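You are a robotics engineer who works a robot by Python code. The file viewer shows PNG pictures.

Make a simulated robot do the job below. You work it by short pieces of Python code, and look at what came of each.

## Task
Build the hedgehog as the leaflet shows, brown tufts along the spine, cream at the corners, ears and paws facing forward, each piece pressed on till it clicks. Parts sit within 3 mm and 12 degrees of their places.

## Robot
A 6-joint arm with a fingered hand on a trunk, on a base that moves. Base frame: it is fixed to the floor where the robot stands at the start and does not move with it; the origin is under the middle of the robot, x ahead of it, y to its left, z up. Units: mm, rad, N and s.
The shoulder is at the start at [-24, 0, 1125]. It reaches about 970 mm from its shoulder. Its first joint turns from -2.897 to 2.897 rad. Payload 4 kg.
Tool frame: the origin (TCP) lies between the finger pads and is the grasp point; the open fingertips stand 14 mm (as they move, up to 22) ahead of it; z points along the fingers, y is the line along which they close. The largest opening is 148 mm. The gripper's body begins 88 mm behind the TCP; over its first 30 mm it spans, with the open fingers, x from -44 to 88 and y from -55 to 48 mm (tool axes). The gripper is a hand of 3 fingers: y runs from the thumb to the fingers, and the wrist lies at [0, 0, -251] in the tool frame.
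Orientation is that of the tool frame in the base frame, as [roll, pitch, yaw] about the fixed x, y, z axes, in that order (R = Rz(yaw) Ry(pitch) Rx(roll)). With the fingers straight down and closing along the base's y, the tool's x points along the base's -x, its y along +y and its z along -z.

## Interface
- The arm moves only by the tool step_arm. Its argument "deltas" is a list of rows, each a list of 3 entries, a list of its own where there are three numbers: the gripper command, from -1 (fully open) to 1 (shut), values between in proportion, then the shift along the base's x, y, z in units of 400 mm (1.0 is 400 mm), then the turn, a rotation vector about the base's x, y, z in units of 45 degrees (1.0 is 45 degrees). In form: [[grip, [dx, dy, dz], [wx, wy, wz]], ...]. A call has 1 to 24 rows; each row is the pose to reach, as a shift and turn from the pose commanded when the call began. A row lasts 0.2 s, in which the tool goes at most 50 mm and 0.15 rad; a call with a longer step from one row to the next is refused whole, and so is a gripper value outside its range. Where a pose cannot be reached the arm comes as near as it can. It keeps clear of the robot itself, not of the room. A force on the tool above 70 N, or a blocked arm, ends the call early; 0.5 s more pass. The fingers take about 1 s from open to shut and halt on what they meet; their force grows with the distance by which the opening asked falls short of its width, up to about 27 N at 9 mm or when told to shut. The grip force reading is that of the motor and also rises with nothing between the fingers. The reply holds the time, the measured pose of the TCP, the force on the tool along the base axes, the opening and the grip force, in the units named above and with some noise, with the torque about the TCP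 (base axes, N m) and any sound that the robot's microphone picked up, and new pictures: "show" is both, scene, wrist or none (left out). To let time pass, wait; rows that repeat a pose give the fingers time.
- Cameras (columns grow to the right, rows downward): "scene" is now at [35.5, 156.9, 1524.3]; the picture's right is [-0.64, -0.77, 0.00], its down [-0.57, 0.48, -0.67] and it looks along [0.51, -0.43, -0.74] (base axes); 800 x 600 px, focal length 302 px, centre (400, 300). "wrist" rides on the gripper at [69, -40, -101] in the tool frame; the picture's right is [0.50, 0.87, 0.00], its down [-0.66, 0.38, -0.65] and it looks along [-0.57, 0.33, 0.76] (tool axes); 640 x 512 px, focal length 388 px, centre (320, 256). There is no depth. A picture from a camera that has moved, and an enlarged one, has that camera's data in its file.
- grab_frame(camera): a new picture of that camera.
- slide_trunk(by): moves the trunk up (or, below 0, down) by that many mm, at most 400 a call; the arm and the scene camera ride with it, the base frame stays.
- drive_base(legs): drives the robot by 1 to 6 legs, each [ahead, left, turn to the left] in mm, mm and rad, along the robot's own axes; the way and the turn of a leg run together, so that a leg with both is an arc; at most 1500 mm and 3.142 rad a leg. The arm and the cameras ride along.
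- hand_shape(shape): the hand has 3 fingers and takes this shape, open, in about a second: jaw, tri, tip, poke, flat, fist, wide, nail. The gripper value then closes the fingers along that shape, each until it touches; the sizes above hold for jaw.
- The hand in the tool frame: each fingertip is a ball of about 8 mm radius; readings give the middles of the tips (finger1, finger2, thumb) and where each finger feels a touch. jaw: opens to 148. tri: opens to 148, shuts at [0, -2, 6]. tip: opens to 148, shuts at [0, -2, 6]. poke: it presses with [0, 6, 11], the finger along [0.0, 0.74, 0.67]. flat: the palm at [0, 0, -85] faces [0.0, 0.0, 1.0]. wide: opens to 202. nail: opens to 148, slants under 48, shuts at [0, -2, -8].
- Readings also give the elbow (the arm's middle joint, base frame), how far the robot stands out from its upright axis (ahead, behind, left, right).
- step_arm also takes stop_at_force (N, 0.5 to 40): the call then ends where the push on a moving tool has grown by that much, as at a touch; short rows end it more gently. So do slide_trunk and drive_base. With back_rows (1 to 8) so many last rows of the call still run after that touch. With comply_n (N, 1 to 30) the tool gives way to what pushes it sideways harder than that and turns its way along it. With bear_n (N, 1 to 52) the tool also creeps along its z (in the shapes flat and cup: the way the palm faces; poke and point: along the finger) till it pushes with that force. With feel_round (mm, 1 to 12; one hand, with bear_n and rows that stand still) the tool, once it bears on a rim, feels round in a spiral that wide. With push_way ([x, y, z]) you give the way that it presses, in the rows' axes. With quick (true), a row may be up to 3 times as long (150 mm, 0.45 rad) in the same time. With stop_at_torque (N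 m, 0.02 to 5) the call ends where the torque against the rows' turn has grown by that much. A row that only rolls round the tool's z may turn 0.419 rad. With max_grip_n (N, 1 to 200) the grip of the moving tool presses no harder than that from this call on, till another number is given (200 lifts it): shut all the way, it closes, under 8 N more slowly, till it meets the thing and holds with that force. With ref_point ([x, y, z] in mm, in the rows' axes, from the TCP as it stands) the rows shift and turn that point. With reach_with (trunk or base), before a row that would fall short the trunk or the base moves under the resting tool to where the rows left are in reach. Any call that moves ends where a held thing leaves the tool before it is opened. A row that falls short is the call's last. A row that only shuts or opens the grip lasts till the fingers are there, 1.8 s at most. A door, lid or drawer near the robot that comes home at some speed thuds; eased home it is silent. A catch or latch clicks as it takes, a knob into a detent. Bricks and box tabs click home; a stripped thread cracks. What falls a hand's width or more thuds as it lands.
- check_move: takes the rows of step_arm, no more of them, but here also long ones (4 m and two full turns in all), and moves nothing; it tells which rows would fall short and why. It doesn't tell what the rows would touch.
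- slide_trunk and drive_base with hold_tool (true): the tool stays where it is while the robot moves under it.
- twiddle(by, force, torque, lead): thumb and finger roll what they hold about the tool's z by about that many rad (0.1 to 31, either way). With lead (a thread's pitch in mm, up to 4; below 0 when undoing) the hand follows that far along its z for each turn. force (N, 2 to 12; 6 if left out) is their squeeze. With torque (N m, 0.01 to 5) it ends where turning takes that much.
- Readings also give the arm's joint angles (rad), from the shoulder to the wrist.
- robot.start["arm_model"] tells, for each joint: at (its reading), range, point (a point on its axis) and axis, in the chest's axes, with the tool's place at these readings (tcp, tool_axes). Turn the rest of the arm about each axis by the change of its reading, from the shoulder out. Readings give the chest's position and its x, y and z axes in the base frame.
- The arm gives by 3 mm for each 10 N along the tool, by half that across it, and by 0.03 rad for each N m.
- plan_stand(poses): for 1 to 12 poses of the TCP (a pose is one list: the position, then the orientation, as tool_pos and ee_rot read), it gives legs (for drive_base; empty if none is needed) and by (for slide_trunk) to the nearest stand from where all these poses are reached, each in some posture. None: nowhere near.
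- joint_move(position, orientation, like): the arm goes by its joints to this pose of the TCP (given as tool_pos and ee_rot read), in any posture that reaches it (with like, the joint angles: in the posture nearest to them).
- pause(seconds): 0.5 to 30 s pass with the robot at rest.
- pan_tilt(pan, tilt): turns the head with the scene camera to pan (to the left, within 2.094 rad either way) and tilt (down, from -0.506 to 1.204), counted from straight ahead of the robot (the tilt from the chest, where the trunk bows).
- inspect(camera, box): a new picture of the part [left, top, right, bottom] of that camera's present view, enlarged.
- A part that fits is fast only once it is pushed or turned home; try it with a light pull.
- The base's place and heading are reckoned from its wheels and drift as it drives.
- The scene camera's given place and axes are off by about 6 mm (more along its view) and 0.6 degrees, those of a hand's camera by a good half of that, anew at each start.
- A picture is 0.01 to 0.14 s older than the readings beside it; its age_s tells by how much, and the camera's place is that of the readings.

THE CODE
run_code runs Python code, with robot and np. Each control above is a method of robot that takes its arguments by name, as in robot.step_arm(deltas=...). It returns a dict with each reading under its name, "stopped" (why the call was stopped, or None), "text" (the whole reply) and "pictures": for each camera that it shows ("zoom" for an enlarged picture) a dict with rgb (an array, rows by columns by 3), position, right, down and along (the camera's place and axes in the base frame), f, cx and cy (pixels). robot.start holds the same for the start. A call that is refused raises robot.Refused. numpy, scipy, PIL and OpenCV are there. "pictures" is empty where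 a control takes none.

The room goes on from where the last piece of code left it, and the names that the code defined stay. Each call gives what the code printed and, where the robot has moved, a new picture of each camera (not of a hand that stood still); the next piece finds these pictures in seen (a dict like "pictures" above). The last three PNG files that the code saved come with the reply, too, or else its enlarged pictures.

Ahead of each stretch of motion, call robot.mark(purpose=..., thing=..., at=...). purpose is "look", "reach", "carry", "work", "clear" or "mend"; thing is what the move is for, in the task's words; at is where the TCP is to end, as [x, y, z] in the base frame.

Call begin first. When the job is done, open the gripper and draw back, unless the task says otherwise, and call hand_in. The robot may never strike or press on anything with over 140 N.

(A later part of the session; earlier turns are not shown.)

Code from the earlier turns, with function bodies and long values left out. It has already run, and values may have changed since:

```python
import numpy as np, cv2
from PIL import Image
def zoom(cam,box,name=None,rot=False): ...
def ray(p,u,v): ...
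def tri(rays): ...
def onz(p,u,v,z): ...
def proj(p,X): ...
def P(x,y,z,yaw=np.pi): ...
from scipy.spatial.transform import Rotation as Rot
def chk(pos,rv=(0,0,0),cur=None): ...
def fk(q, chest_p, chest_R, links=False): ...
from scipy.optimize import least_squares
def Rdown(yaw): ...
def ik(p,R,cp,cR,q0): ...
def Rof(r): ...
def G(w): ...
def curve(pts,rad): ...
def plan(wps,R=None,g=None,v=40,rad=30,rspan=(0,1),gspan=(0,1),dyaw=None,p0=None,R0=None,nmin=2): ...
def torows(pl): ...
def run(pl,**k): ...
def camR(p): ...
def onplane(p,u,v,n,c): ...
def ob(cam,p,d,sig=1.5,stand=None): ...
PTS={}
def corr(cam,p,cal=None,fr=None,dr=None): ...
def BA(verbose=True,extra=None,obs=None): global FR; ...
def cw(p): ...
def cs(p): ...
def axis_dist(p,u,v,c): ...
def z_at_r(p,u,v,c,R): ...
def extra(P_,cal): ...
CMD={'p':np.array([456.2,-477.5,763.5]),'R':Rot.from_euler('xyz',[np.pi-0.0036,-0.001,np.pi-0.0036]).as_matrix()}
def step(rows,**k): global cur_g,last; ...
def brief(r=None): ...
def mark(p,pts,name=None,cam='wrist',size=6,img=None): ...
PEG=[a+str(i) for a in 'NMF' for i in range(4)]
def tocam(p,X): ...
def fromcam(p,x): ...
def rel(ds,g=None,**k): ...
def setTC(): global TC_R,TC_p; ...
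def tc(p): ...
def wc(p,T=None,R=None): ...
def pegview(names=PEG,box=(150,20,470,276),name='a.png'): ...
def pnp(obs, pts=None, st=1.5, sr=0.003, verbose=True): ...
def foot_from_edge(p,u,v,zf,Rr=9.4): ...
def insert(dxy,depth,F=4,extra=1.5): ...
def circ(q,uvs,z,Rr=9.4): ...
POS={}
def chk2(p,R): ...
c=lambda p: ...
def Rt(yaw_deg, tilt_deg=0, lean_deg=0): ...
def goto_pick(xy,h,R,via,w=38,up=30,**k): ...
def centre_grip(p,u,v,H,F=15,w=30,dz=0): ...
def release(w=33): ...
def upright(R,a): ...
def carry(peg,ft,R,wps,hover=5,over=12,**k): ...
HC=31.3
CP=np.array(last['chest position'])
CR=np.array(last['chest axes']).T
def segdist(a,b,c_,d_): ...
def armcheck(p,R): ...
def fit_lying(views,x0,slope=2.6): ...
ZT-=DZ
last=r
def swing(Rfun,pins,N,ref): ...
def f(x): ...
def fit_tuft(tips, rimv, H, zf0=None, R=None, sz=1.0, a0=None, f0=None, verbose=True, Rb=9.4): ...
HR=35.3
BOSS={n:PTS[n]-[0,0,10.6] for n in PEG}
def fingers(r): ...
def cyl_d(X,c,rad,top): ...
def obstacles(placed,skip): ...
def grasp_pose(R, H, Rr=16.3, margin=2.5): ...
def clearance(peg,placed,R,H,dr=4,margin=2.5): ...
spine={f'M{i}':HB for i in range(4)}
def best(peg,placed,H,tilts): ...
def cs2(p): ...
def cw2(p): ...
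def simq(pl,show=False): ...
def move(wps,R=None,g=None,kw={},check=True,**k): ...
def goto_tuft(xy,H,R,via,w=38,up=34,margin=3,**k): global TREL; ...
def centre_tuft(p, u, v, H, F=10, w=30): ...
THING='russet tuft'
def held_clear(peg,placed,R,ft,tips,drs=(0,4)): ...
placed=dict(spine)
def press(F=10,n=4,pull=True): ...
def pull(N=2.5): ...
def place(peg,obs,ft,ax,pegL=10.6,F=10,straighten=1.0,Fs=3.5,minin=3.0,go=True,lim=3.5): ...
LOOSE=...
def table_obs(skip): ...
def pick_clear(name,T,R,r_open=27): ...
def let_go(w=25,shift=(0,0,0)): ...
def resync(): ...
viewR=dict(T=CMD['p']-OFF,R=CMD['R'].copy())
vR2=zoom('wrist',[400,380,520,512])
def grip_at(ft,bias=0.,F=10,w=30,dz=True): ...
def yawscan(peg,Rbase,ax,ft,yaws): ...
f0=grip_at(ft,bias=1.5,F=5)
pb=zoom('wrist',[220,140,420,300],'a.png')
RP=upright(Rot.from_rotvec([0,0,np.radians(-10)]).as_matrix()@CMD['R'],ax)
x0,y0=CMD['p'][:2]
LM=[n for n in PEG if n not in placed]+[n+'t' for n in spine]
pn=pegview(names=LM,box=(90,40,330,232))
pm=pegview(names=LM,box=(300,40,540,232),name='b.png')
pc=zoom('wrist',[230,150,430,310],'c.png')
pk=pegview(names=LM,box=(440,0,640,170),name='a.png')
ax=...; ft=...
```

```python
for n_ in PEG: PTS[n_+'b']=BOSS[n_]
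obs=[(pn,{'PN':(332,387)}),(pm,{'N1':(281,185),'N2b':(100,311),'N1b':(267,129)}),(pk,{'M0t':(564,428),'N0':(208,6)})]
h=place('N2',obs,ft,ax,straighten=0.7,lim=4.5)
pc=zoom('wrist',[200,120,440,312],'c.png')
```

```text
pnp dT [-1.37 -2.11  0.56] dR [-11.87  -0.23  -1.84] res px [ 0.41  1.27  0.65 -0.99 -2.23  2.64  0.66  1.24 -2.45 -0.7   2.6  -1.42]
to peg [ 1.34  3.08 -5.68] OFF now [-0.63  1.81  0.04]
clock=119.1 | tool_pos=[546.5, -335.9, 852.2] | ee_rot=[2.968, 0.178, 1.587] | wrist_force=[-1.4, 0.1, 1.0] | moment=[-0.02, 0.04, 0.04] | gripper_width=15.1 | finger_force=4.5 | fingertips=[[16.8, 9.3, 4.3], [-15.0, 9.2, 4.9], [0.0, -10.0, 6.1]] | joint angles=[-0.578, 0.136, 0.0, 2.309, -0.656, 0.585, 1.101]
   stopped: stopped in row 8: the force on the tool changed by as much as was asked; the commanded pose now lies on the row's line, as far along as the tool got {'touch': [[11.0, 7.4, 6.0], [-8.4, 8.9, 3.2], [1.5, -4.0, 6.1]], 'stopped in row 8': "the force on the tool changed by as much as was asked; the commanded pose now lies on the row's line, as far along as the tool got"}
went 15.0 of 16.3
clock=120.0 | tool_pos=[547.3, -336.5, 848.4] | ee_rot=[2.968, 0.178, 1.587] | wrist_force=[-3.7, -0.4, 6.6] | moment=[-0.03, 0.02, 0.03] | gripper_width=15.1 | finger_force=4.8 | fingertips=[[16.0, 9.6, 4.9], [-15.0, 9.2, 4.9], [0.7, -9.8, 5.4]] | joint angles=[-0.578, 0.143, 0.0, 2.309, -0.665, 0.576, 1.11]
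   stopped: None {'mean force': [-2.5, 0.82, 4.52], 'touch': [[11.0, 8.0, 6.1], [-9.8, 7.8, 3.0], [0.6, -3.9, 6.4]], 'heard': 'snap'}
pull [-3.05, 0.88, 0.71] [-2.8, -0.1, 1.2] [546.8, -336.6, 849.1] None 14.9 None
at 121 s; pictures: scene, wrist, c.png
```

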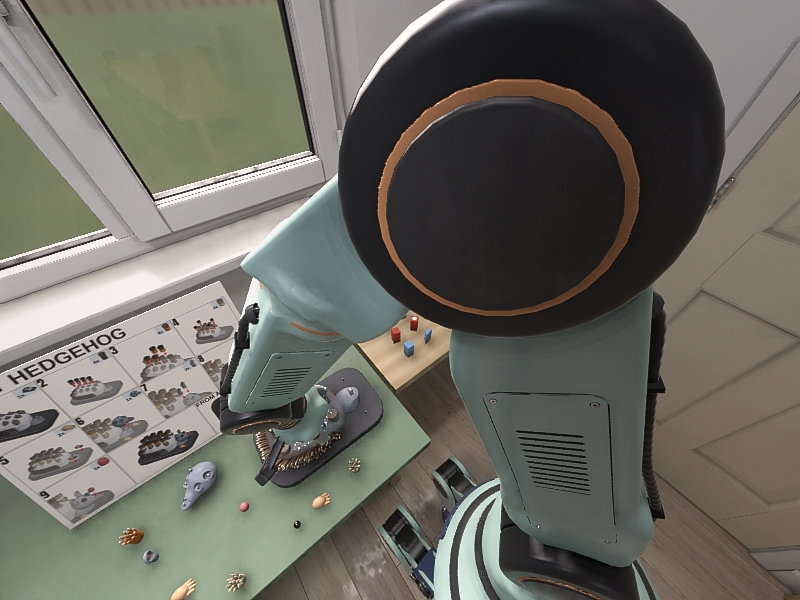

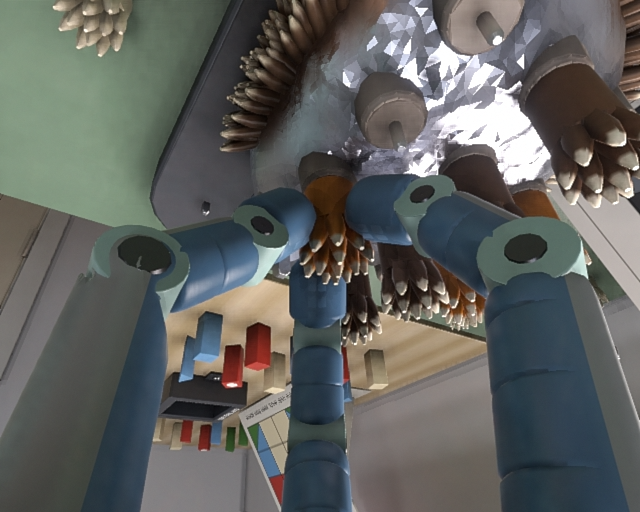

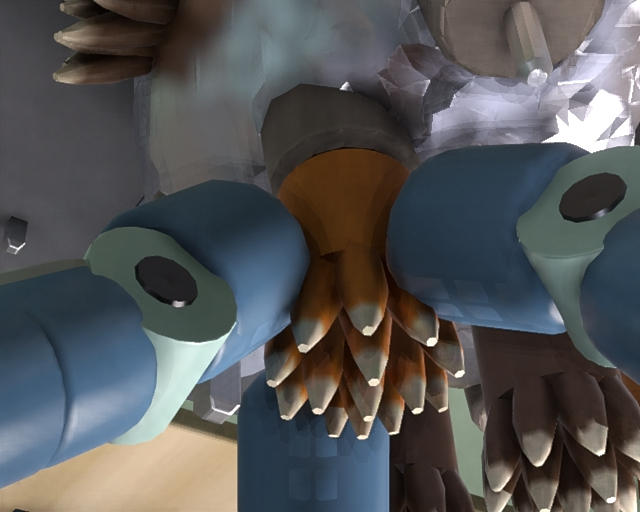

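```python
def pull(N=2.5):
    fz=last['wrist_force'][2];up=max(fz,0)*0.5+N*0.5
    r=rel([[0,0,up*.5],[0,0,up],[0,0,up],[0,0,up]]);print('pull',r.get('mean force'),r['wrist_force'],r['tool_pos'],r.get('heard'),r['gripper_width'],r['stopped'])
    return r['mean force'][2]
def let_go_tuft(w=26):
    t=np.array([x for x in last['touch'] if x is not None],float)
    c_=least_squares(lambda x:np.linalg.norm(t[:,:2]-x,axis=1)-10,[0,0]).x if len(t)==3 else np.zeros(2)
    s=CMD['R']@np.r_[c_,0];s[2]=max(s[2],0)+1.0
    f=np.array(last.get('mean force',last['wrist_force']));s[:2]+=np.clip(f[:2]*0.25,-1,1)
    print('tuft at',c_,'shift',s);let_go(w,s)
f=pull(3)
if f<-1: 
    placed['N2']=HR;LOOSE.pop('r3');let_go_tuft();resync()
for dy in (-60,-45,-30,-15,0,15,30,45,60):
    R=Rt(102.5+dy,28,132.5+dy);T_,r_,hs=grasp_pose(R,HR,margin=0.5);print(dy,pick_clear('r4',np.r_[POS['r4'],ZT]+T_,R),round(ik(np.r_[POS['r4'],ZT]+T_,R,CP,CR,last['joint angles'])[1],1))
```

```text
pull [-3.44, 0.64, -3.81] [-2.4, 0.6, -4.0] [547.2, -336.5, 850.9] None 14.6 None
tuft at [1.06 5.21] shift [4.26 1.44 1.67]
clock=122.9 | tool_pos=[551.3, -334.4, 853.4] | ee_rot=[2.968, 0.178, 1.587] | wrist_force=[-0.4, -0.6, 0.1] | moment=[0.0, 0.0, 0.0] | gripper_width=22.4 | finger_force=0.0 | fingertips=[[17.2, 8.5, 5.2], [-17.7, 10.0, 5.2], [-0.2, -17.0, 5.8]] | joint angles=[-0.574, 0.14, 0.0, 2.293, -0.646, 0.592, 1.086]
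   stopped: None {'touch': [None, None, [2.1, -9.3, 6.8]]}
err [ 0.39  1.04 -0.36] [-2.82 -6.1   0.77]
-60 ([(24.4, 'ear1'), (42.9, 'snout'), (68.3, 'head')], np.float64(6.6)) 20.0
-45 ([(23.1, 'ear1'), (43.3, 'snout'), (65.3, 'head')], np.float64(6.6)) 11.1
-30 ([(16.1, 'ear1'), (46.4, 'snout'), (65.1, 'head')], np.float64(6.6)) 0.0
-15 ([(6.4, 'ear1'), (51.5, 'snout'), (67.5, 'paw2')], np.float64(6.6)) 0.0
0 ([(-4.6, 'ear1'), (57.8, 'snout'), (58.9, 'paw2')], np.float64(6.6)) 0.0
15 ([(-12.0, 'ear1'), (52.7, 'snout'), (54.2, 'paw2')], np.float64(6.6)) 0.0
30 ([(-5.6, 'ear1'), (41.6, 'snout'), (56.0, 'paw2')], np.float64(6.6)) 0.0
45 ([(7.0, 'ear1'), (30.3, 'snout'), (62.2, 'paw2')], np.float64(6.6)) 0.0
60 ([(19.2, 'snout'), (20.2, 'ear1'), (53.4, 'head')], np.float64(6.6)) 0.0
at 123 s; pictures: scene, wrist
```

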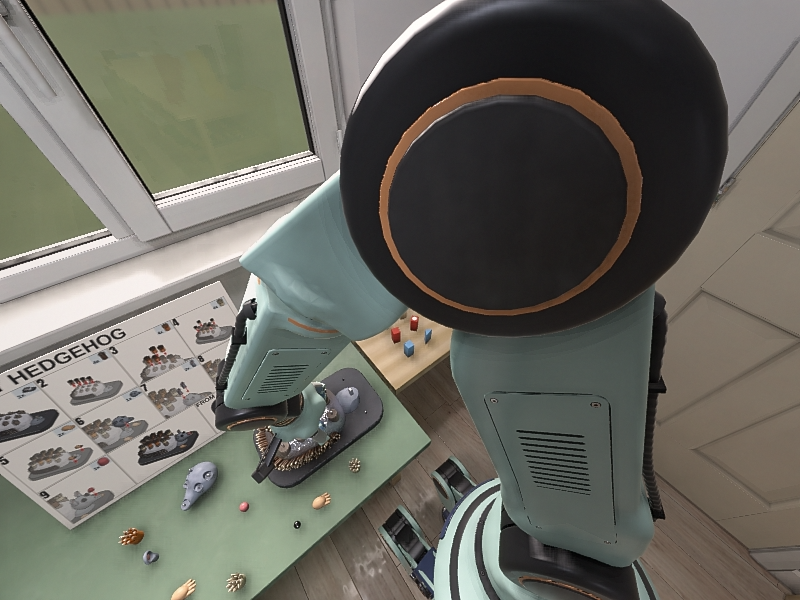

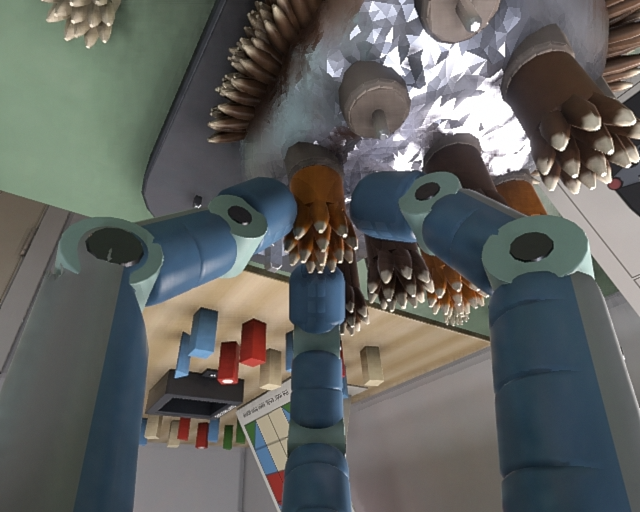

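```python
q=wc(vR2,viewR['T'],viewR['R']);Image.fromarray(vR2['rgb']).save('b.png')
r=rel([[0,0,0],[0,0,0.5]],max_grip_n=9);brief()
OFF=np.array([-1.,0.,0.3])
RN=Rt(157.5,30,187.5);x0,y0=CMD['p'][:2]
r=goto_tuft(POS['r4'],HR,RN,[[x0,y0,906],[590,-120,890]],margin=0.3,rad=[20,60,45],rspan=(0.12,0.85),gspan=(0.3,0.7));resync()
pa=zoom('wrist',[220,130,420,290],'a.png')
```

```text
clock=123.4 | tool_pos=[551.1, -334.5, 853.3] | ee_rot=[2.968, 0.178, 1.587] | wrist_force=[-0.8, -0.6, -0.1] | moment=[0.01, 0.0, 0.01] | gripper_width=21.3 | finger_force=0.0 | fingertips=[[17.2, 8.5, 5.2], [-17.3, 10.0, 4.4], [-0.2, -17.0, 5.8]] | joint angles=[-0.574, 0.14, 0.0, 2.293, -0.646, 0.592, 1.086]
   stopped: None {'touch': [None, None, [1.2, -10.8, 7.4]]}
rows 16 max err 0.0 min|q6| 0.6 q4 max 2.29 q7 0.66 1.04 max step 0.09 end [-1.01  0.79  0.    1.6  -1.16  0.6   0.77]
clock=126.9 | tool_pos=[619.2, 7.7, 762.4] | ee_rot=[2.858, 0.454, 2.689] | wrist_force=[0.7, -0.2, -0.4] | moment=[-0.03, -0.02, -0.03] | gripper_width=36.7 | finger_force=0.1 | fingertips=[[22.6, 13.7, 6.8], [-22.6, 12.7, 6.4], [0.1, -26.5, 6.4]] | joint angles=[-1.011, 0.791, 0.0, 1.599, -1.171, 0.6, 0.782]
err [ 2.28 -1.02  0.04] [-0.64 -6.55  5.62]
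at 127 s; pictures: scene, wrist, b.png, a.png
```

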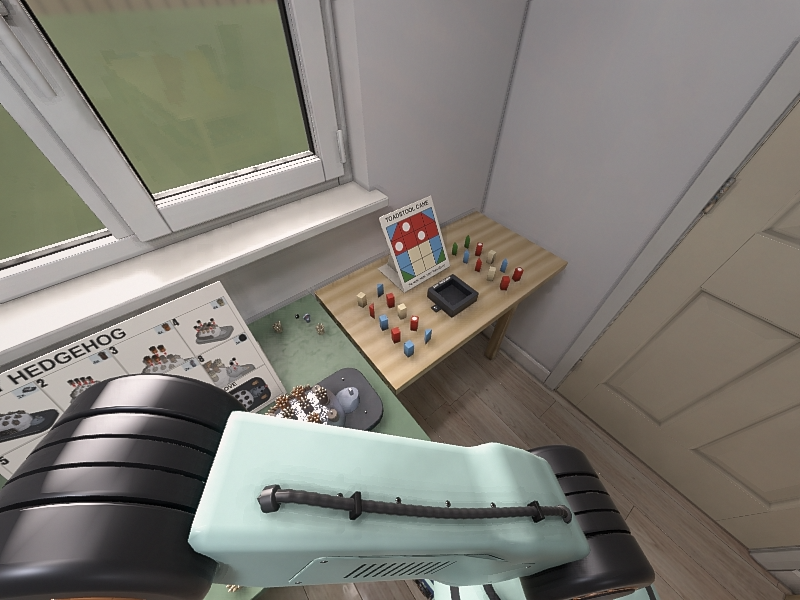

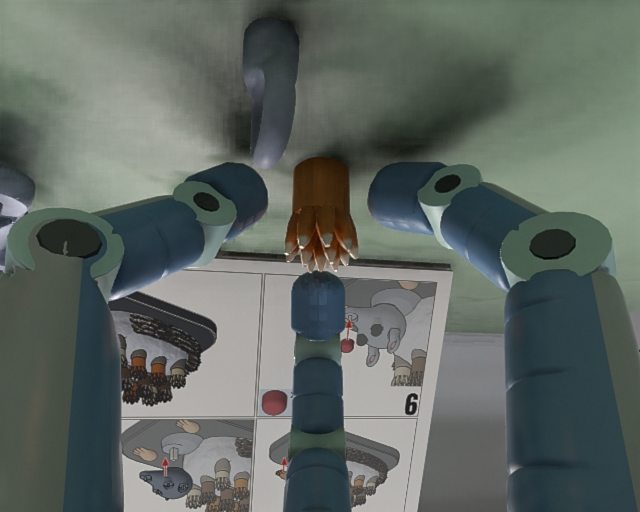

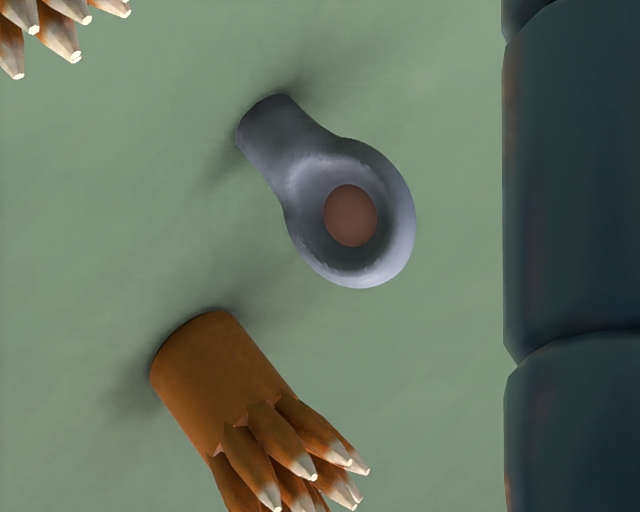

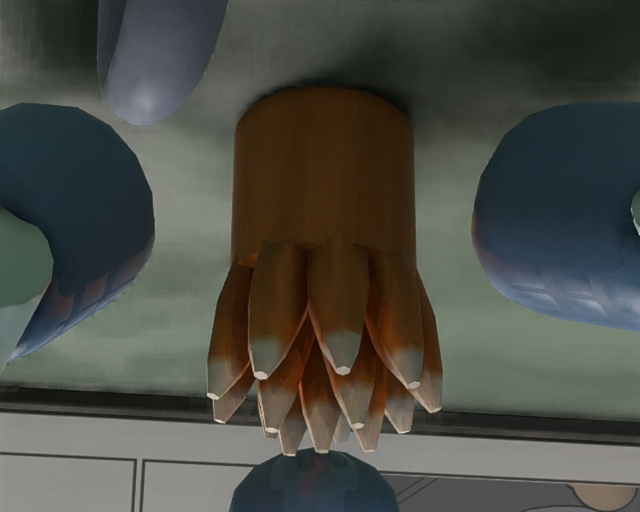

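```python
viewT=dict(T=np.array(last['tool_pos']),R=Rof(last));vT1=zoom('wrist',[170,5,390,181],'b.png')
f0=CMD['R'].T@(-TREL)
ft,ax=fit_tuft((pa,(321,451),[(359,426),(273,430),(370,449),(289,453)],[(261,375),(343,370),(414,385),(434,409),(404,430),(221,421),(213,397)]),(pa,[(322,87),(282,92),(365,93),(245,115),(403,113)],[(234,150),(232,240),(414,150),(415,240)]),HR,f0=f0,sz=1.5)
f0=grip_at(ft,bias=1.5,F=8)
pb=zoom('wrist',[220,130,420,290],'a.png')
```

```text
foot(tool) [13.25 -6.73 23.69] expected [10.43 -6.02 23.65] axis tool [-0.44  0.25 -0.86] world [ 0.01 -0.    1.  ] tilt deg 0.6 rms 0.65
centre by [-1.    0.67 -1.43]
clock=128.6 | tool_pos=[616.2, 11.4, 761.3] | ee_rot=[2.858, 0.454, 2.689] | wrist_force=[-0.4, -0.5, 0.0] | moment=[0.0, -0.01, -0.05] | gripper_width=16.1 | finger_force=8.0 | fingertips=[[15.2, 9.4, 6.2], [-12.1, 6.8, 4.5], [0.3, -15.7, 5.9]] | joint angles=[-1.012, 0.794, 0.0, 1.599, -1.173, 0.599, 0.787]
   stopped: None {'mean force': [-0.1, -0.16, 0.52], 'touch': [[10.8, 4.4, 7.5], [-6.9, 5.4, 3.5], [2.1, -11.4, 7.0]]}
at 129 s; pictures: scene, wrist, b.png, a.png
```

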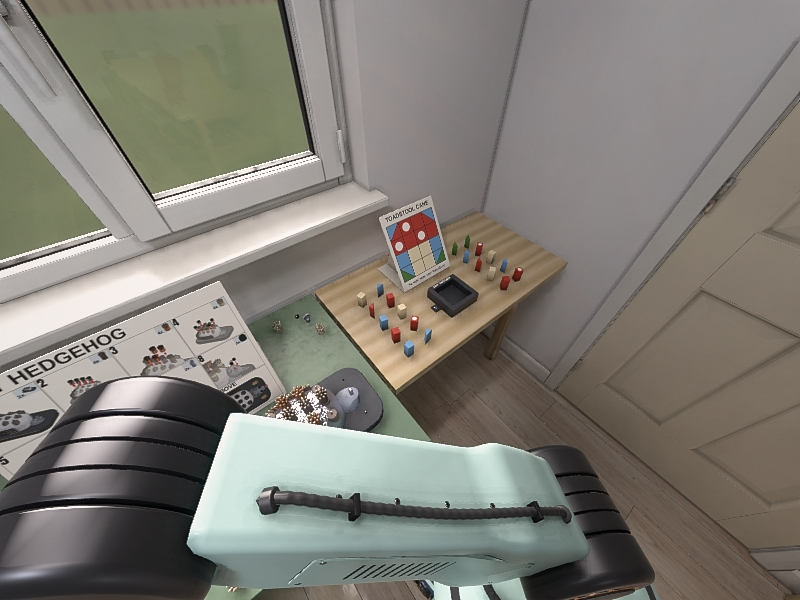

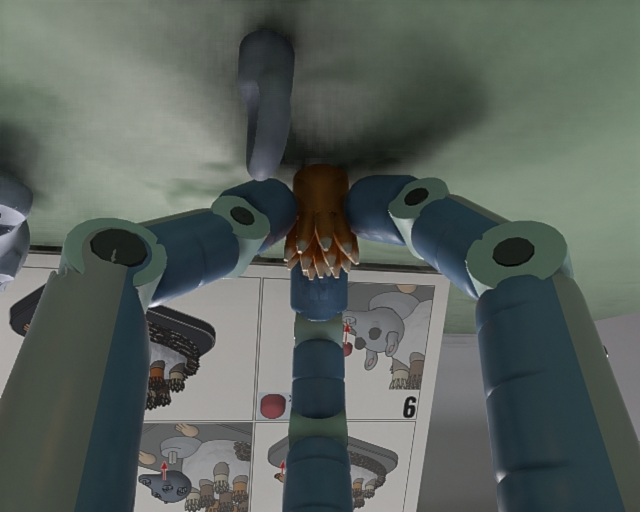

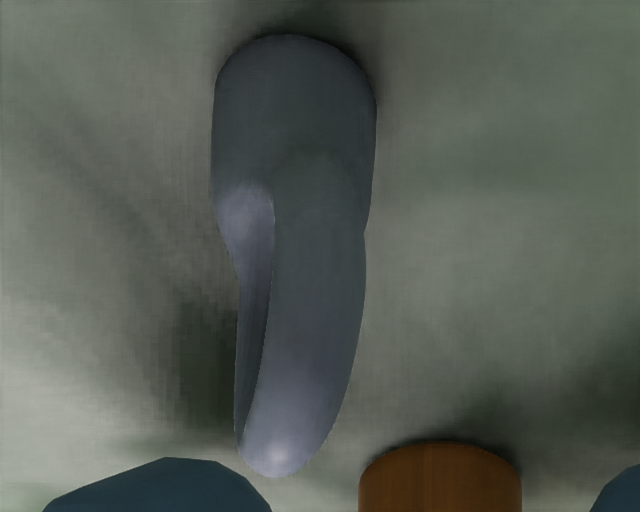

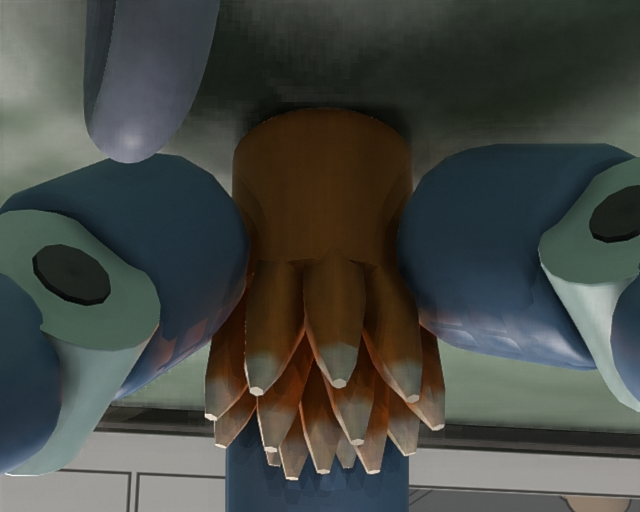

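```python
ft,ax=fit_tuft((pb,(322,472),[(358,442),(270,449),(373,472),(291,478)],[(257,391),(339,383),(413,398),(437,427),(409,453),(220,446),(211,417)]),(pb,[(322,107),(282,112),(365,113),(245,134),(400,132)],[(233,165),(411,160)]),HR,f0=f0,sz=1.5)
yawscan('N1',CMD['R'],ax,ft,(-62,-58,-55,-52,-48))
```

```text
foot(tool) [11.75 -6.09 21.26] expected [11.55 -6.67 22.9 ] axis tool [-0.38  0.22 -0.9 ] world [-0.07 -0.    1.  ] tilt deg 3.8 rms 0.52
-62 lean 26.3 toward 126 ([(1.1, 'M0'), (0.2, 'M0')], array([15.67, 27.01, 15.97]))
-58 lean 26.3 toward 130 ([(3.0, 'N2'), (0.6, 'M2')], array([15.67, 27.01, 15.97]))
-55 lean 26.3 toward 133 ([(3.9, 'M2'), (0.4, 'M2')], array([15.67, 27.01, 15.97]))
-52 lean 26.3 toward 136 ([(3.7, 'M1'), (0.4, 'M2')], array([15.67, 27.01, 15.97]))
-48 lean 26.3 toward 140 ([(2.2, 'M1'), (0.7, 'M2')], array([15.67, 27.01, 15.97]))
at 129 s; pictures: none, as the robot has not moved
```

```python
RP=upright(Rot.from_rotvec([0,0,np.radians(-54)]).as_matrix()@CMD['R'],ax);x0,y0=CMD['p'][:2]
OFF=np.array([-1.2,0.8,0.3])
r=carry('N1',ft,RP,[[x0,y0,870],[535,-240,892]],over=24,rad=[70,40,15],rspan=(0.08,0.75),v=44,kw=dict(max_grip_n=4.5));resync()
placed['N2']=HR
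for n_ in ('F1','F2','N2'): PTS[n_+'t']=BOSS[n_]+[0,0,HR]
LM=[n for n in PEG if n not in placed]+[n+'t' for n in placed]+['N1b','N0b','PN']
pn=pegview(names=LM,box=(270,20,510,212));pm=pegview(names=LM,box=(400,130,640,322),name='b.png');pc=zoom('wrist',[220,130,420,290],'c.png')
```

```text
rows 14 max err 0.0 min|q6| 0.61 q4 max 2.24 q7 0.68 1.26 max step 0.12 end [-0.77  0.21  0.    2.24 -0.9   0.79  1.26]
clock=131.8 | tool_pos=[556.1, -305.0, 863.2] | ee_rot=[2.898, 0.394, 1.754] | wrist_force=[0.4, 0.6, -0.3] | moment=[0.02, 0.0, -0.04] | gripper_width=16.3 | finger_force=3.3 | fingertips=[[15.6, 9.0, 5.8], [-12.5, 8.3, 6.0], [0.3, -15.7, 5.9]] | joint angles=[-0.775, 0.216, 0.0, 2.239, -0.906, 0.789, 1.272]
   stopped: None {'touch': [[11.0, 4.3, 6.8], [-7.0, 4.6, 2.7], [1.1, -9.5, 6.6]]}
err [ 1.34 -1.32 -0.85] [-3.51  1.3  -3.21]
at 132 s; pictures: scene, wrist, a.png, b.png, c.png
```

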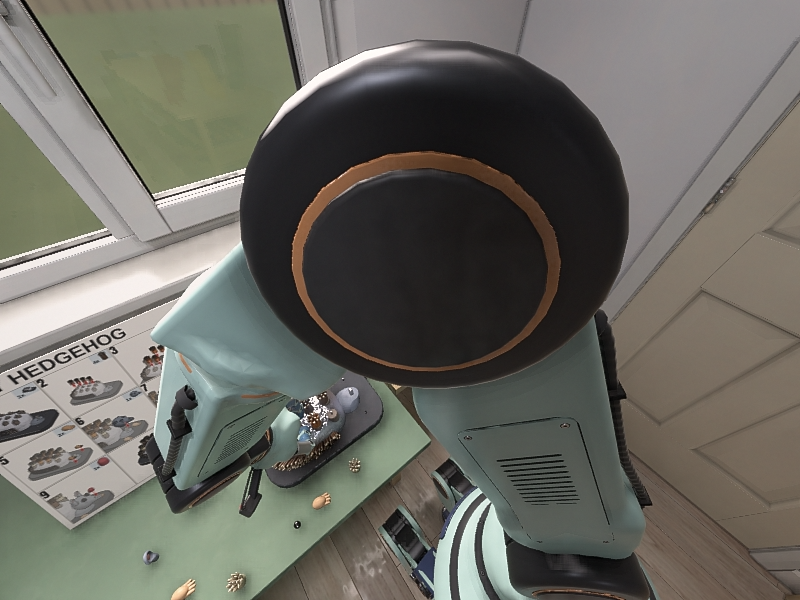

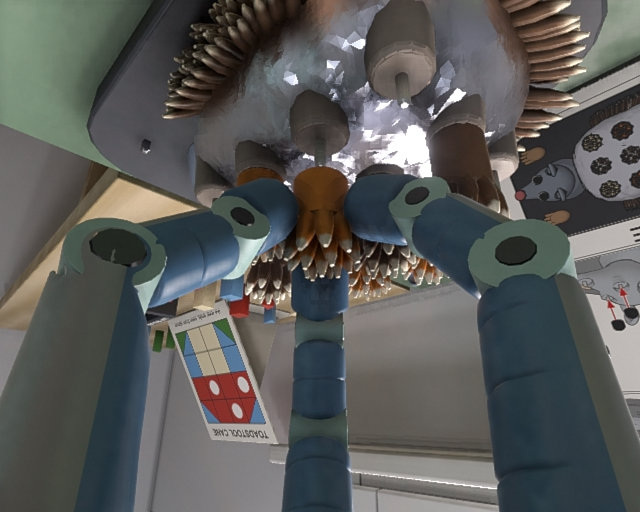

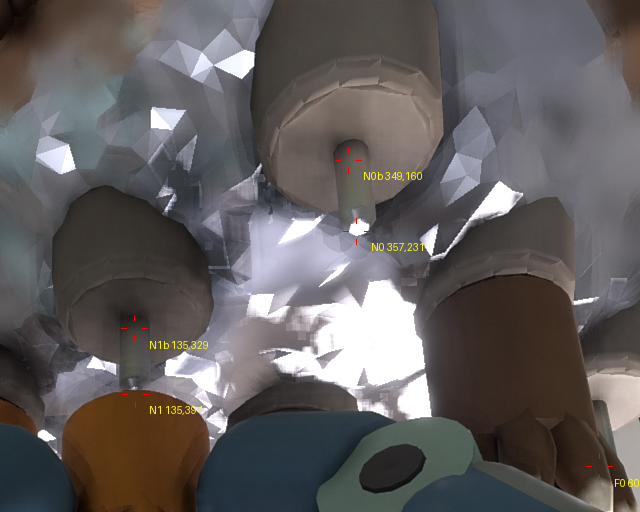

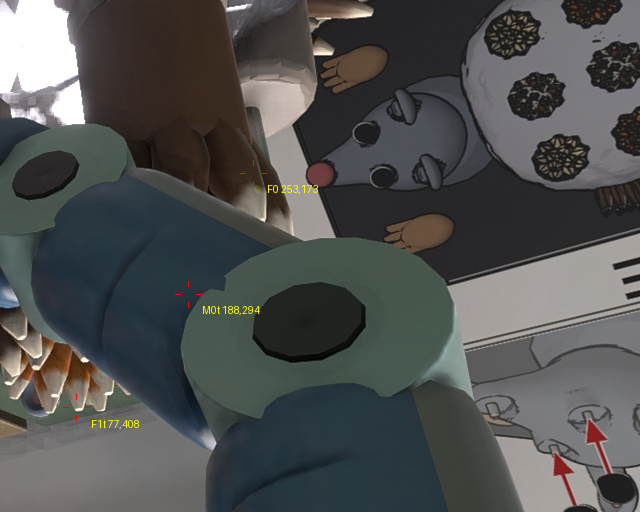

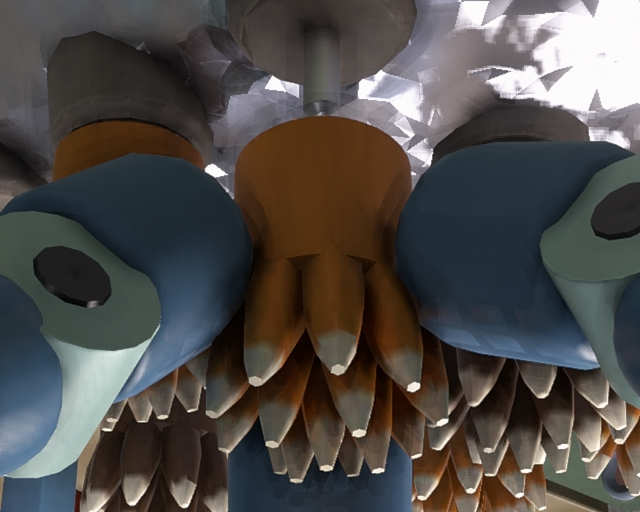

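```python
pk=pegview(names=LM,box=(100,110,200,190),name='a.png')
ft,ax=fit_tuft((pc,(326,468),[(360,433),(272,444),(378,470),(296,479)],[(256,381),(337,369),(414,387),(441,421),(416,454),(224,451),(212,414)]),(pc,[(322,116),(282,122),(365,122),(245,147),(402,147)],[(235,180),(412,178)]),HR,a0=ax,f0=ft,sz=1.5)
yawscan('N1',CMD['R'],ax,ft,(0,))
obs=[(pn,{'N0':(358,228),'N0b':(350,150),'N1b':(135,323)}),(pc,{'N1':(320,111)}),(pm,{'F1t':(79,409)})]
place('N1',obs,ft,ax,go=False)
```

```text
foot(tool) [ 9.86 -4.89 22.24] expected [11.75 -6.09 21.26] axis tool [-0.3   0.19 -0.94] world [-0.06  0.07  1.  ] tilt deg 5.5 rms 0.52
0 lean 20.8 toward 135 ([(0.6, 'M2'), (-2.2, 'M2')], array([16.24, 24.38, 16.13]))
pnp dT [ 1.19 -0.75 -0.11] dR [-4.92  4.68 -1.03] res px [ 0.13 -4.37  0.73  1.96 -0.74 -0.37  0.64  3.7  -1.26 -1.44]
to peg [-2.82  2.58 -4.99] OFF now [-2.39  1.55  0.41]
at 132 s; pictures: a.png
```

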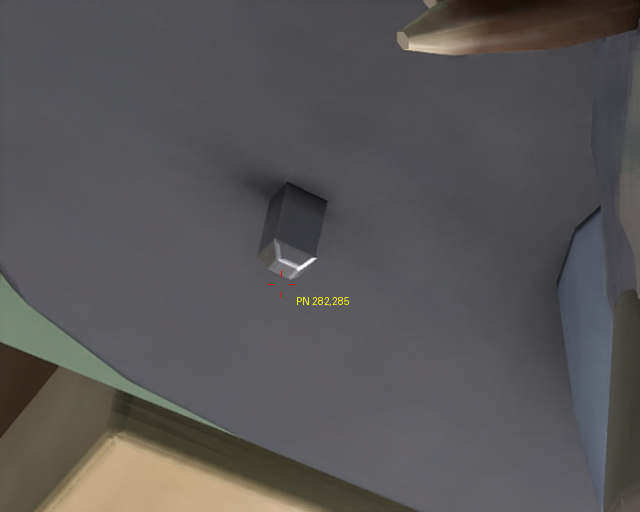

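```python
obs=[(pn,{'N0':(358,228)}),(pc,{'N1':(320,113)}),(pm,{'F1t':(79,409)}),(pk,{'PN':(285,270)})]
T,R=pnp(obs,st=2,sr=.005);q=wc(pn,T,R);print('peg lengths',PTS['N0'][2]-axis_dist(q,350,150,PTS['N0'])[1],PTS['N1'][2]-axis_dist(q,135,323,PTS['N1'])[1])
h=place('N1',obs,ft,ax,straighten=0.7,lim=4.5,F=8)
pc=zoom('wrist',[200,120,440,312],'c.png')
```

```text
pnp dT [ 0.96 -0.52 -0.06] dR [-6.52  4.98 -1.43] res px [ 0.05 -2.44  1.11  2.95 -1.54 -1.05 -0.11  0.13]
peg lengths 11.214100288112263 10.720452506348352
pnp dT [ 0.96 -0.52 -0.06] dR [-6.52  4.98 -1.43] res px [ 0.05 -2.44  1.11  2.95 -1.54 -1.05 -0.11  0.13]
to peg [-2.58  2.39 -5.05] OFF now [-2.16  1.32  0.36]
clock=134.2 | tool_pos=[553.9, -301.8, 848.0] | ee_rot=[2.92, 0.332, 1.764] | wrist_force=[-0.2, -0.2, 1.0] | moment=[-0.02, 0.0, 0.02] | gripper_width=16.3 | finger_force=4.5 | fingertips=[[14.9, 9.9, 6.4], [-13.5, 7.8, 5.9], [0.3, -15.7, 5.9]] | joint angles=[-0.737, 0.225, 0.0, 2.255, -0.883, 0.702, 1.241]
   stopped: stopped in row 8: the force on the tool changed by as much as was asked; the commanded pose now lies on the row's line, as far along as the tool got {'touch': [[10.5, 4.8, 6.1], [-7.1, 5.0, 2.7], [1.2, -9.6, 6.7]], 'heard': 'snap', 'stopped in row 8': "the force on the tool changed by as much as was asked; the commanded pose now lies on the row's line, as far along as the tool got"}
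went 15.1 of 15.6
pull [0.42, 0.26, -2.59] [-0.8, 0.9, -2.4] [553.6, -303.1, 850.0] None 16.3 None
at 135 s; pictures: scene, wrist, c.png
```

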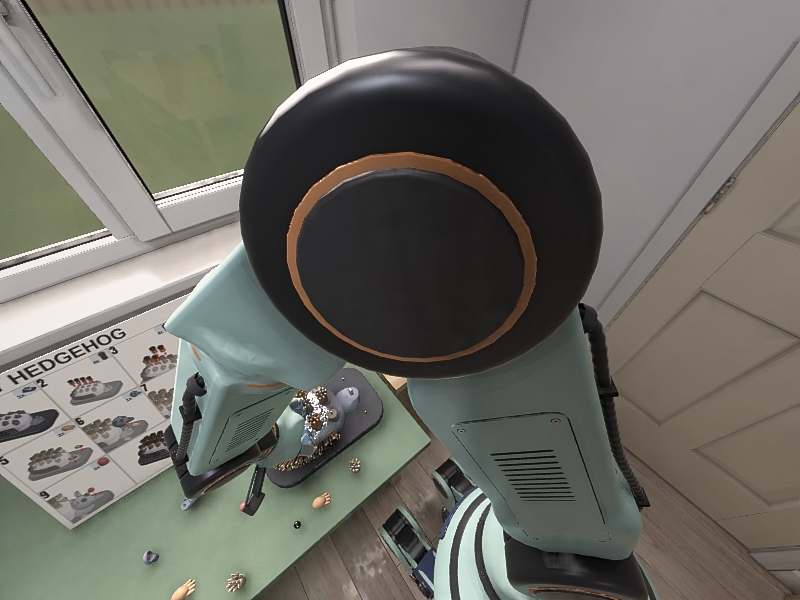

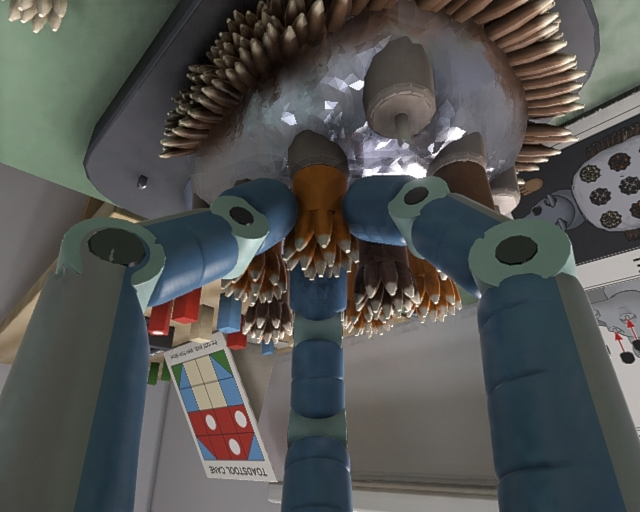

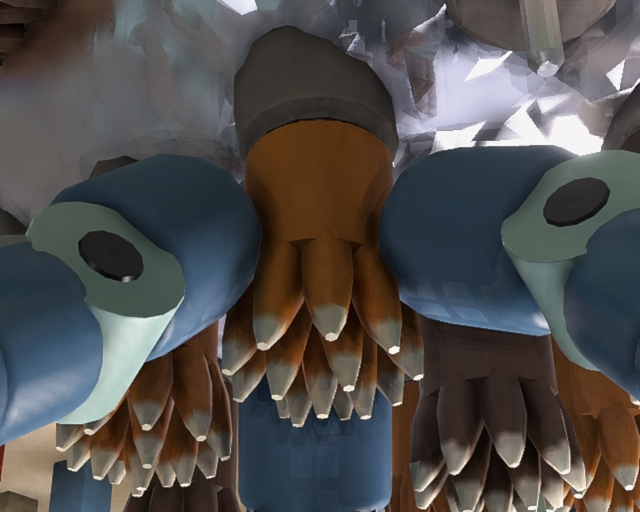

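```python
def let_go(w=25,shift=(0,0,0)):
    robot.mark(purpose='clear',thing=THING,at=[float(x) for x in CMD['p']+[0,0,45]])
    s=np.array(shift,float)
    r=step([[G(w),list(map(float,s*.3/400)),[0,0,0]],[G(w),list(map(float,s/400)),[0,0,0]],[G(w),list(map(float,s/400)),[0,0,0]]],max_grip_n=12);brief()
placed['N1']=HR;LOOSE.pop('r4');PTS['N1t']=BOSS['N1']+[0,0,HR]
let_go_tuft(26);resync()
for nm,lst in dict(cB=[(120,150),(110,140),(130,160)],cC=[(90,240),(100,250),(110,260),(210,240),(220,250)],cD=[(12,42),(132,42)]).items():
    for yw,ld in lst:
        R=Rt(yw,38,ld);T_,r_,hs=grasp_pose(R,HC,margin=-2);p=np.r_[POS[nm],ZT]+T_
        print(nm,yw,ld,pick_clear(nm,p,R,24.5),hs,r_);armcheck(p,R)
```

```text
tuft at [ 1.75 -0.71] shift [-0.89  1.5   1.  ]
clock=136.8 | tool_pos=[552.8, -299.6, 851.1] | ee_rot=[2.92, 0.332, 1.764] | wrist_force=[0.7, 0.6, 0.4] | moment=[-0.01, 0.0, 0.0] | gripper_width=25.3 | finger_force=0.0 | fingertips=[[18.3, 10.3, 5.1], [-17.7, 9.2, 5.7], [0.2, -21.6, 5.5]] | joint angles=[-0.744, 0.222, 0.0, 2.25, -0.873, 0.71, 1.236]
err [0.54 1.59 0.35] [-3.43 -5.72 -1.03]
cB 120 150 ([(27.5, 'ear2'), (38.3, 'body'), (49.7, 'F3')], np.float64(1.1)) [12.33 28.9  12.33] 17.946351264468866
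q [-0.17  0.63  0.    1.89 -1.82  0.45  1.36] err 0.0 wrist [ 672.18 -396.79  955.16] forearm-leaflet 143 hand-leaflet 113
cB 110 140 ([(30.9, 'ear2'), (41.9, 'body'), (54.9, 'body')], np.float64(1.1)) [12.33 28.9  12.33] 17.946351264465193
q [-0.21  0.66  0.    1.82 -1.54  0.54  1.26] err 0.0 wrist [ 687.71 -374.6   955.16] forearm-leaflet 120 hand-leaflet 97
cB 130 160 ([(24.6, 'ear2'), (44.2, 'body'), (53.8, 'F3')], np.float64(1.1)) [12.33 28.9  12.33] 17.94635126447707
q [-0.12  0.61  0.    1.95 -2.18  0.37  1.53] err 0.0 wrist [ 660.74 -421.34  955.16] forearm-leaflet 166 hand-leaflet 129
cC 90 240 ([(6.5, 'eye2'), (19.7, 'ear2'), (38.7, 'cB')], np.float64(1.1)) [28.9  12.33 12.33] 17.946351264472536
q [ 0.08  0.87  0.    1.32 -2.12 -0.73  2.3 ] err 0.0 wrist [ 811.81 -522.94  955.16] forearm-leaflet 198 hand-leaflet 154
cC 100 250 ([(12.2, 'eye2'), (29.9, 'ear2'), (39.3, 'cB')], np.float64(1.1)) [28.9  12.33 12.33] 17.946351264466188
q [ 0.09  0.93  0.    1.18 -2.24 -0.88  2.27] err 0.0 wrist [ 836.37 -534.39  955.16] forearm-leaflet 208 hand-leaflet 163
cC 110 260 ([(19.7, 'eye2'), (28.9, 'ear2'), (35.1, 'cB')], np.float64(1.1)) [28.9  12.33 12.33] 17.94635126446451
q [ 0.1   1.01  0.    1.   -2.33 -1.05  2.24] err 0.0 wrist [ 862.55 -541.4   955.16] forearm-leaflet 212 hand-leaflet 169
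cC 210 240 ([(6.5, 'eye2'), (19.0, 'cB'), (19.7, 'ear2')], np.float64(1.1)) [12.33 28.9  12.33] 17.94635126446737
q [ 0.08  0.87  0.    1.32 -2.12 -0.73  0.2 ] err 0.0 wrist [ 811.8  -522.96  955.14] forearm-leaflet 199 hand-leaflet 154
cC 220 250 ([(12.2, 'eye2'), (29.9, 'ear2'), (32.0, 'cB')], np.float64(1.1)) [12.33 28.9  12.33] 17.946351264471247
q [ 0.09  0.93  0.    1.18 -2.24 -0.88  0.18] err 0.0 wrist [ 836.37 -534.4   955.14] forearm-leaflet 208 hand-leaflet 163
cD 12 42 ([(11.4, 'ear1'), (24.9, 'paw2'), (41.5, 'nose')], np.float64(1.1)) [12.33 28.9  12.33] 17.94635126447496
q [-0.91  0.9   0.    1.42 -0.01  1.36  2.32] err 0.0 wrist [559.33  -7.32 955.16] forearm-leaflet 382 hand-leaflet 333
cD 132 42 ([(24.9, 'paw2'), (41.5, 'nose'), (62.7, 'ear1')], np.float64(1.1)) [12.33 12.33 28.9 ] 17.946351264471605
q [-0.91  0.9   0.    1.42 -0.01  1.36  0.23] err 0.0 wrist [559.31  -7.31 955.17] forearm-leaflet 382 hand-leaflet 333
at 137 s; pictures: scene, wrist
```

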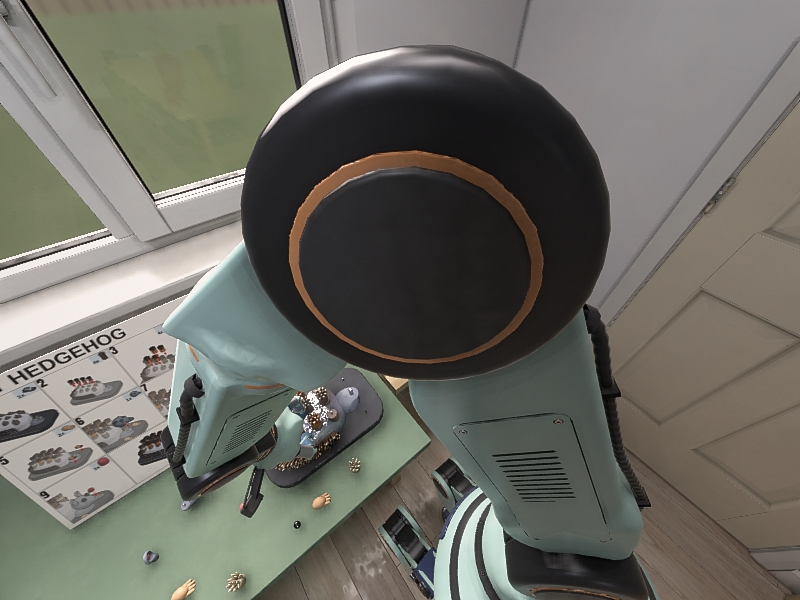

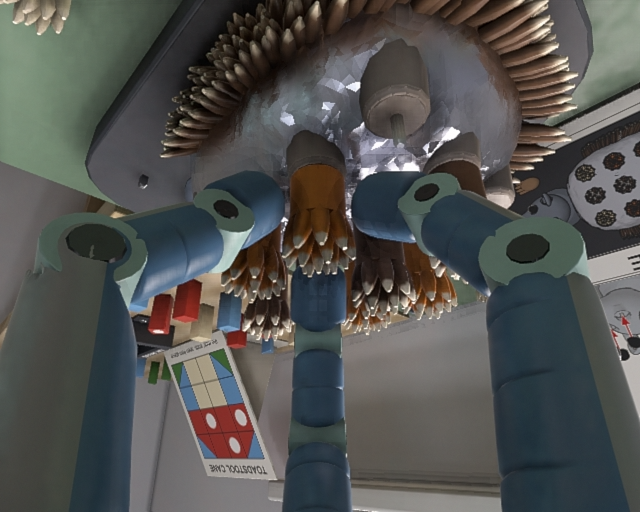

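```python
def goto_tuft(xy,H,R,via,w=38,up=34,margin=3,above=0,**k):
    global TREL
    TREL,r_,hs=grasp_pose(R,H,margin=margin)
    p=np.array([xy[0],xy[1],ZT])+OFF+TREL
    robot.mark(purpose='reach',thing=THING,at=[float(x) for x in p])
    r=move(list(via)+[p+[0,0,up+25],p+[0,0,above]],R,G(w),**k);brief();return r
THING='cream tuft'
OFF=np.array([-1.,-0.3,0.3])
RN=Rt(110,38,140);x0,y0=CMD['p'][:2]
r=goto_tuft(POS['cB'],HC,RN,[[x0,y0,912],[770,-460,905]],margin=-2,above=3,rad=[22,60,35],rspan=(0.2,0.85),gspan=(0.3,0.7));resync()
pa=zoom('wrist',[220,130,420,290],'a.png')
```

```text
rows 16 max err 0.0 min|q6| 0.54 q4 max 2.25 q7 0.76 1.25 max step 0.17 end [-0.21  0.65  0.    1.83 -1.53  0.54  1.25]
clock=140.5 | tool_pos=[805.3, -472.7, 761.0] | ee_rot=[2.767, 0.568, 1.81] | wrist_force=[0.3, -0.4, 0.0] | moment=[-0.02, 0.0, -0.01] | gripper_width=36.0 | finger_force=0.1 | fingertips=[[24.1, 12.8, 5.7], [-22.8, 13.0, 5.5], [-0.8, -27.5, 5.3]] | joint angles=[-0.211, 0.653, 0.0, 1.822, -1.534, 0.545, 1.253]
err [0.35 1.39 0.12] [-5.05 -3.13  0.02]
at 140 s; pictures: scene, wrist, a.png
```

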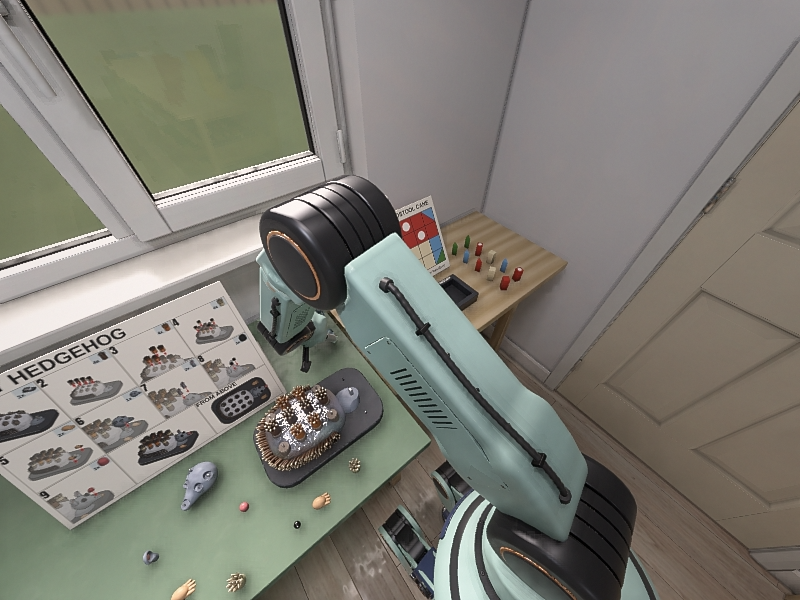

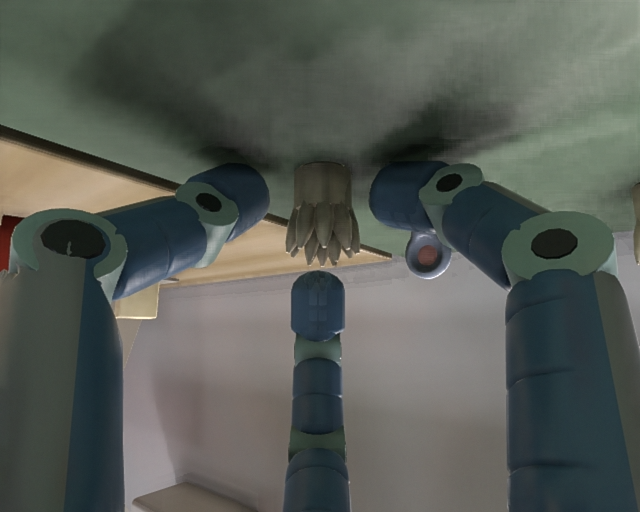

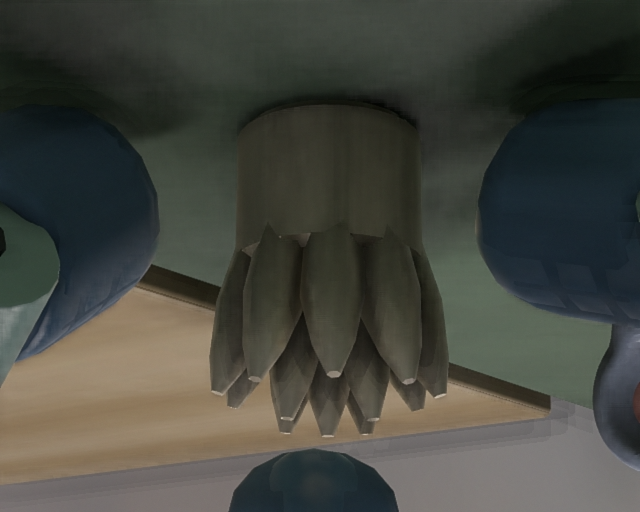

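```python
viewU=dict(T=np.array(last['tool_pos']),R=Rof(last));vU1=zoom('wrist',[380,215,480,295])
f0=CMD['R'].T@(-TREL-[0,0,3])
for Hh in (30.8,31.3,31.8):
    ft,ax=fit_tuft((pa,(328,435),[(287,418),(373,419),(284,433),(367,433)],[(254,379),(334,374),(408,381),(440,395),(418,409),(232,407),(218,393)]),(pa,[(330,103),(285,108),(375,109),(245,127),(412,127)],[(238,160),(236,230),(421,160),(421,230)]),Hh,f0=f0,sz=1.5)
    print(Hh,CMD['R']@ft+TREL)
```

```text
foot(tool) [15.38 -7.35 18.37] expected [12.59 -7.27 20.4 ] axis tool [-0.55  0.31 -0.78] world [ 0.01 -0.01  1.  ] tilt deg 1.1 rms 1.13
30.8 [-1.59  3.06 -2.91]
foot(tool) [14.78 -7.01 19.82] expected [12.59 -7.27 20.4 ] axis tool [-0.54  0.31 -0.78] world [ 0.01 -0.01  1.  ] tilt deg 0.8 rms 1.09
31.3 [-0.49  2.14 -3.63]
foot(tool) [14.18 -6.65 21.28] expected [12.59 -7.27 20.4 ] axis tool [-0.54  0.31 -0.78] world [ 0.   -0.01  1.  ] tilt deg 0.5 rms 1.21
31.8 [ 0.62  1.22 -4.35]
at 140 s; pictures: 303_zoom.png
```

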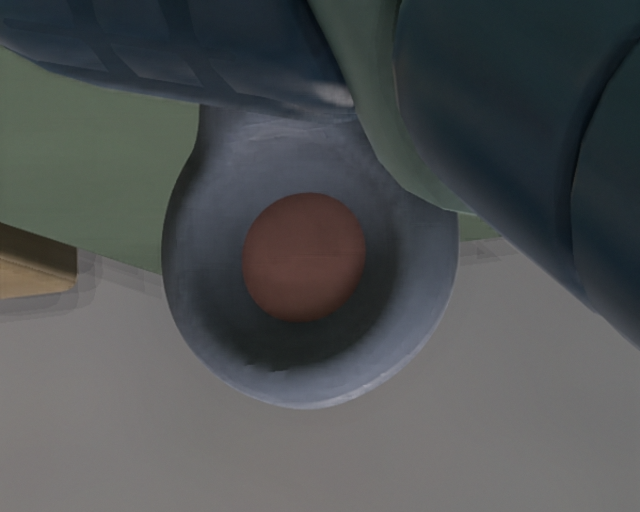

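```python
ft,ax=fit_tuft((pa,(328,435),[(287,418),(373,419),(284,433),(367,433)],[(254,379),(334,374),(408,381),(440,395),(418,409),(232,407),(218,393)]),(pa,[(330,103),(285,108),(375,109),(245,127),(412,127)],[(238,160),(236,230),(421,160),(421,230)]),HC,f0=f0,sz=1.5,verbose=False)
def grip_at(ft,bias=0.,F=10,w=31,dz=True,zadd=0):
    R=CMD['R'];d=R@ft+TREL
    up=-R[:,2];e=-np.array([up[0],up[1],0]);e/=max(np.linalg.norm(e),1e-6)
    d=d+bias*e+[0,0,zadd]
    if not dz: d[2]=0
    print('centre by',d);assert np.linalg.norm(d)<7
    dd=list(map(float,d/400))
    r=step([[G(w+2),dd,[0,0,0]],[G(w-3),dd,[0,0,0]],[1.0,dd,[0,0,0]]],max_grip_n=F);brief()
    return ft-R.T@d
f0=grip_at(ft,bias=1.3,F=8,zadd=0.3)
pb=zoom('wrist',[220,130,420,290],'a.png')
```

```text
centre by [ 0.51  1.3  -3.33]
clock=142.2 | tool_pos=[806.2, -472.3, 759.1] | ee_rot=[2.768, 0.564, 1.809] | wrist_force=[0.1, -0.7, -0.1] | moment=[0.03, -0.03, -0.02] | gripper_width=23.9 | finger_force=8.3 | fingertips=[[13.8, 10.0, 3.8], [-11.0, 7.4, 3.2], [-0.9, -17.7, 3.3]] | joint angles=[-0.209, 0.66, 0.0, 1.819, -1.538, 0.545, 1.257]
   stopped: None {'mean force': [-0.03, 0.05, 0.56], 'touch': [[11.2, 4.6, 3.9], [-6.0, 3.2, 1.2], [2.4, -11.0, 4.4]]}
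at 142 s; pictures: scene, wrist, a.png
```

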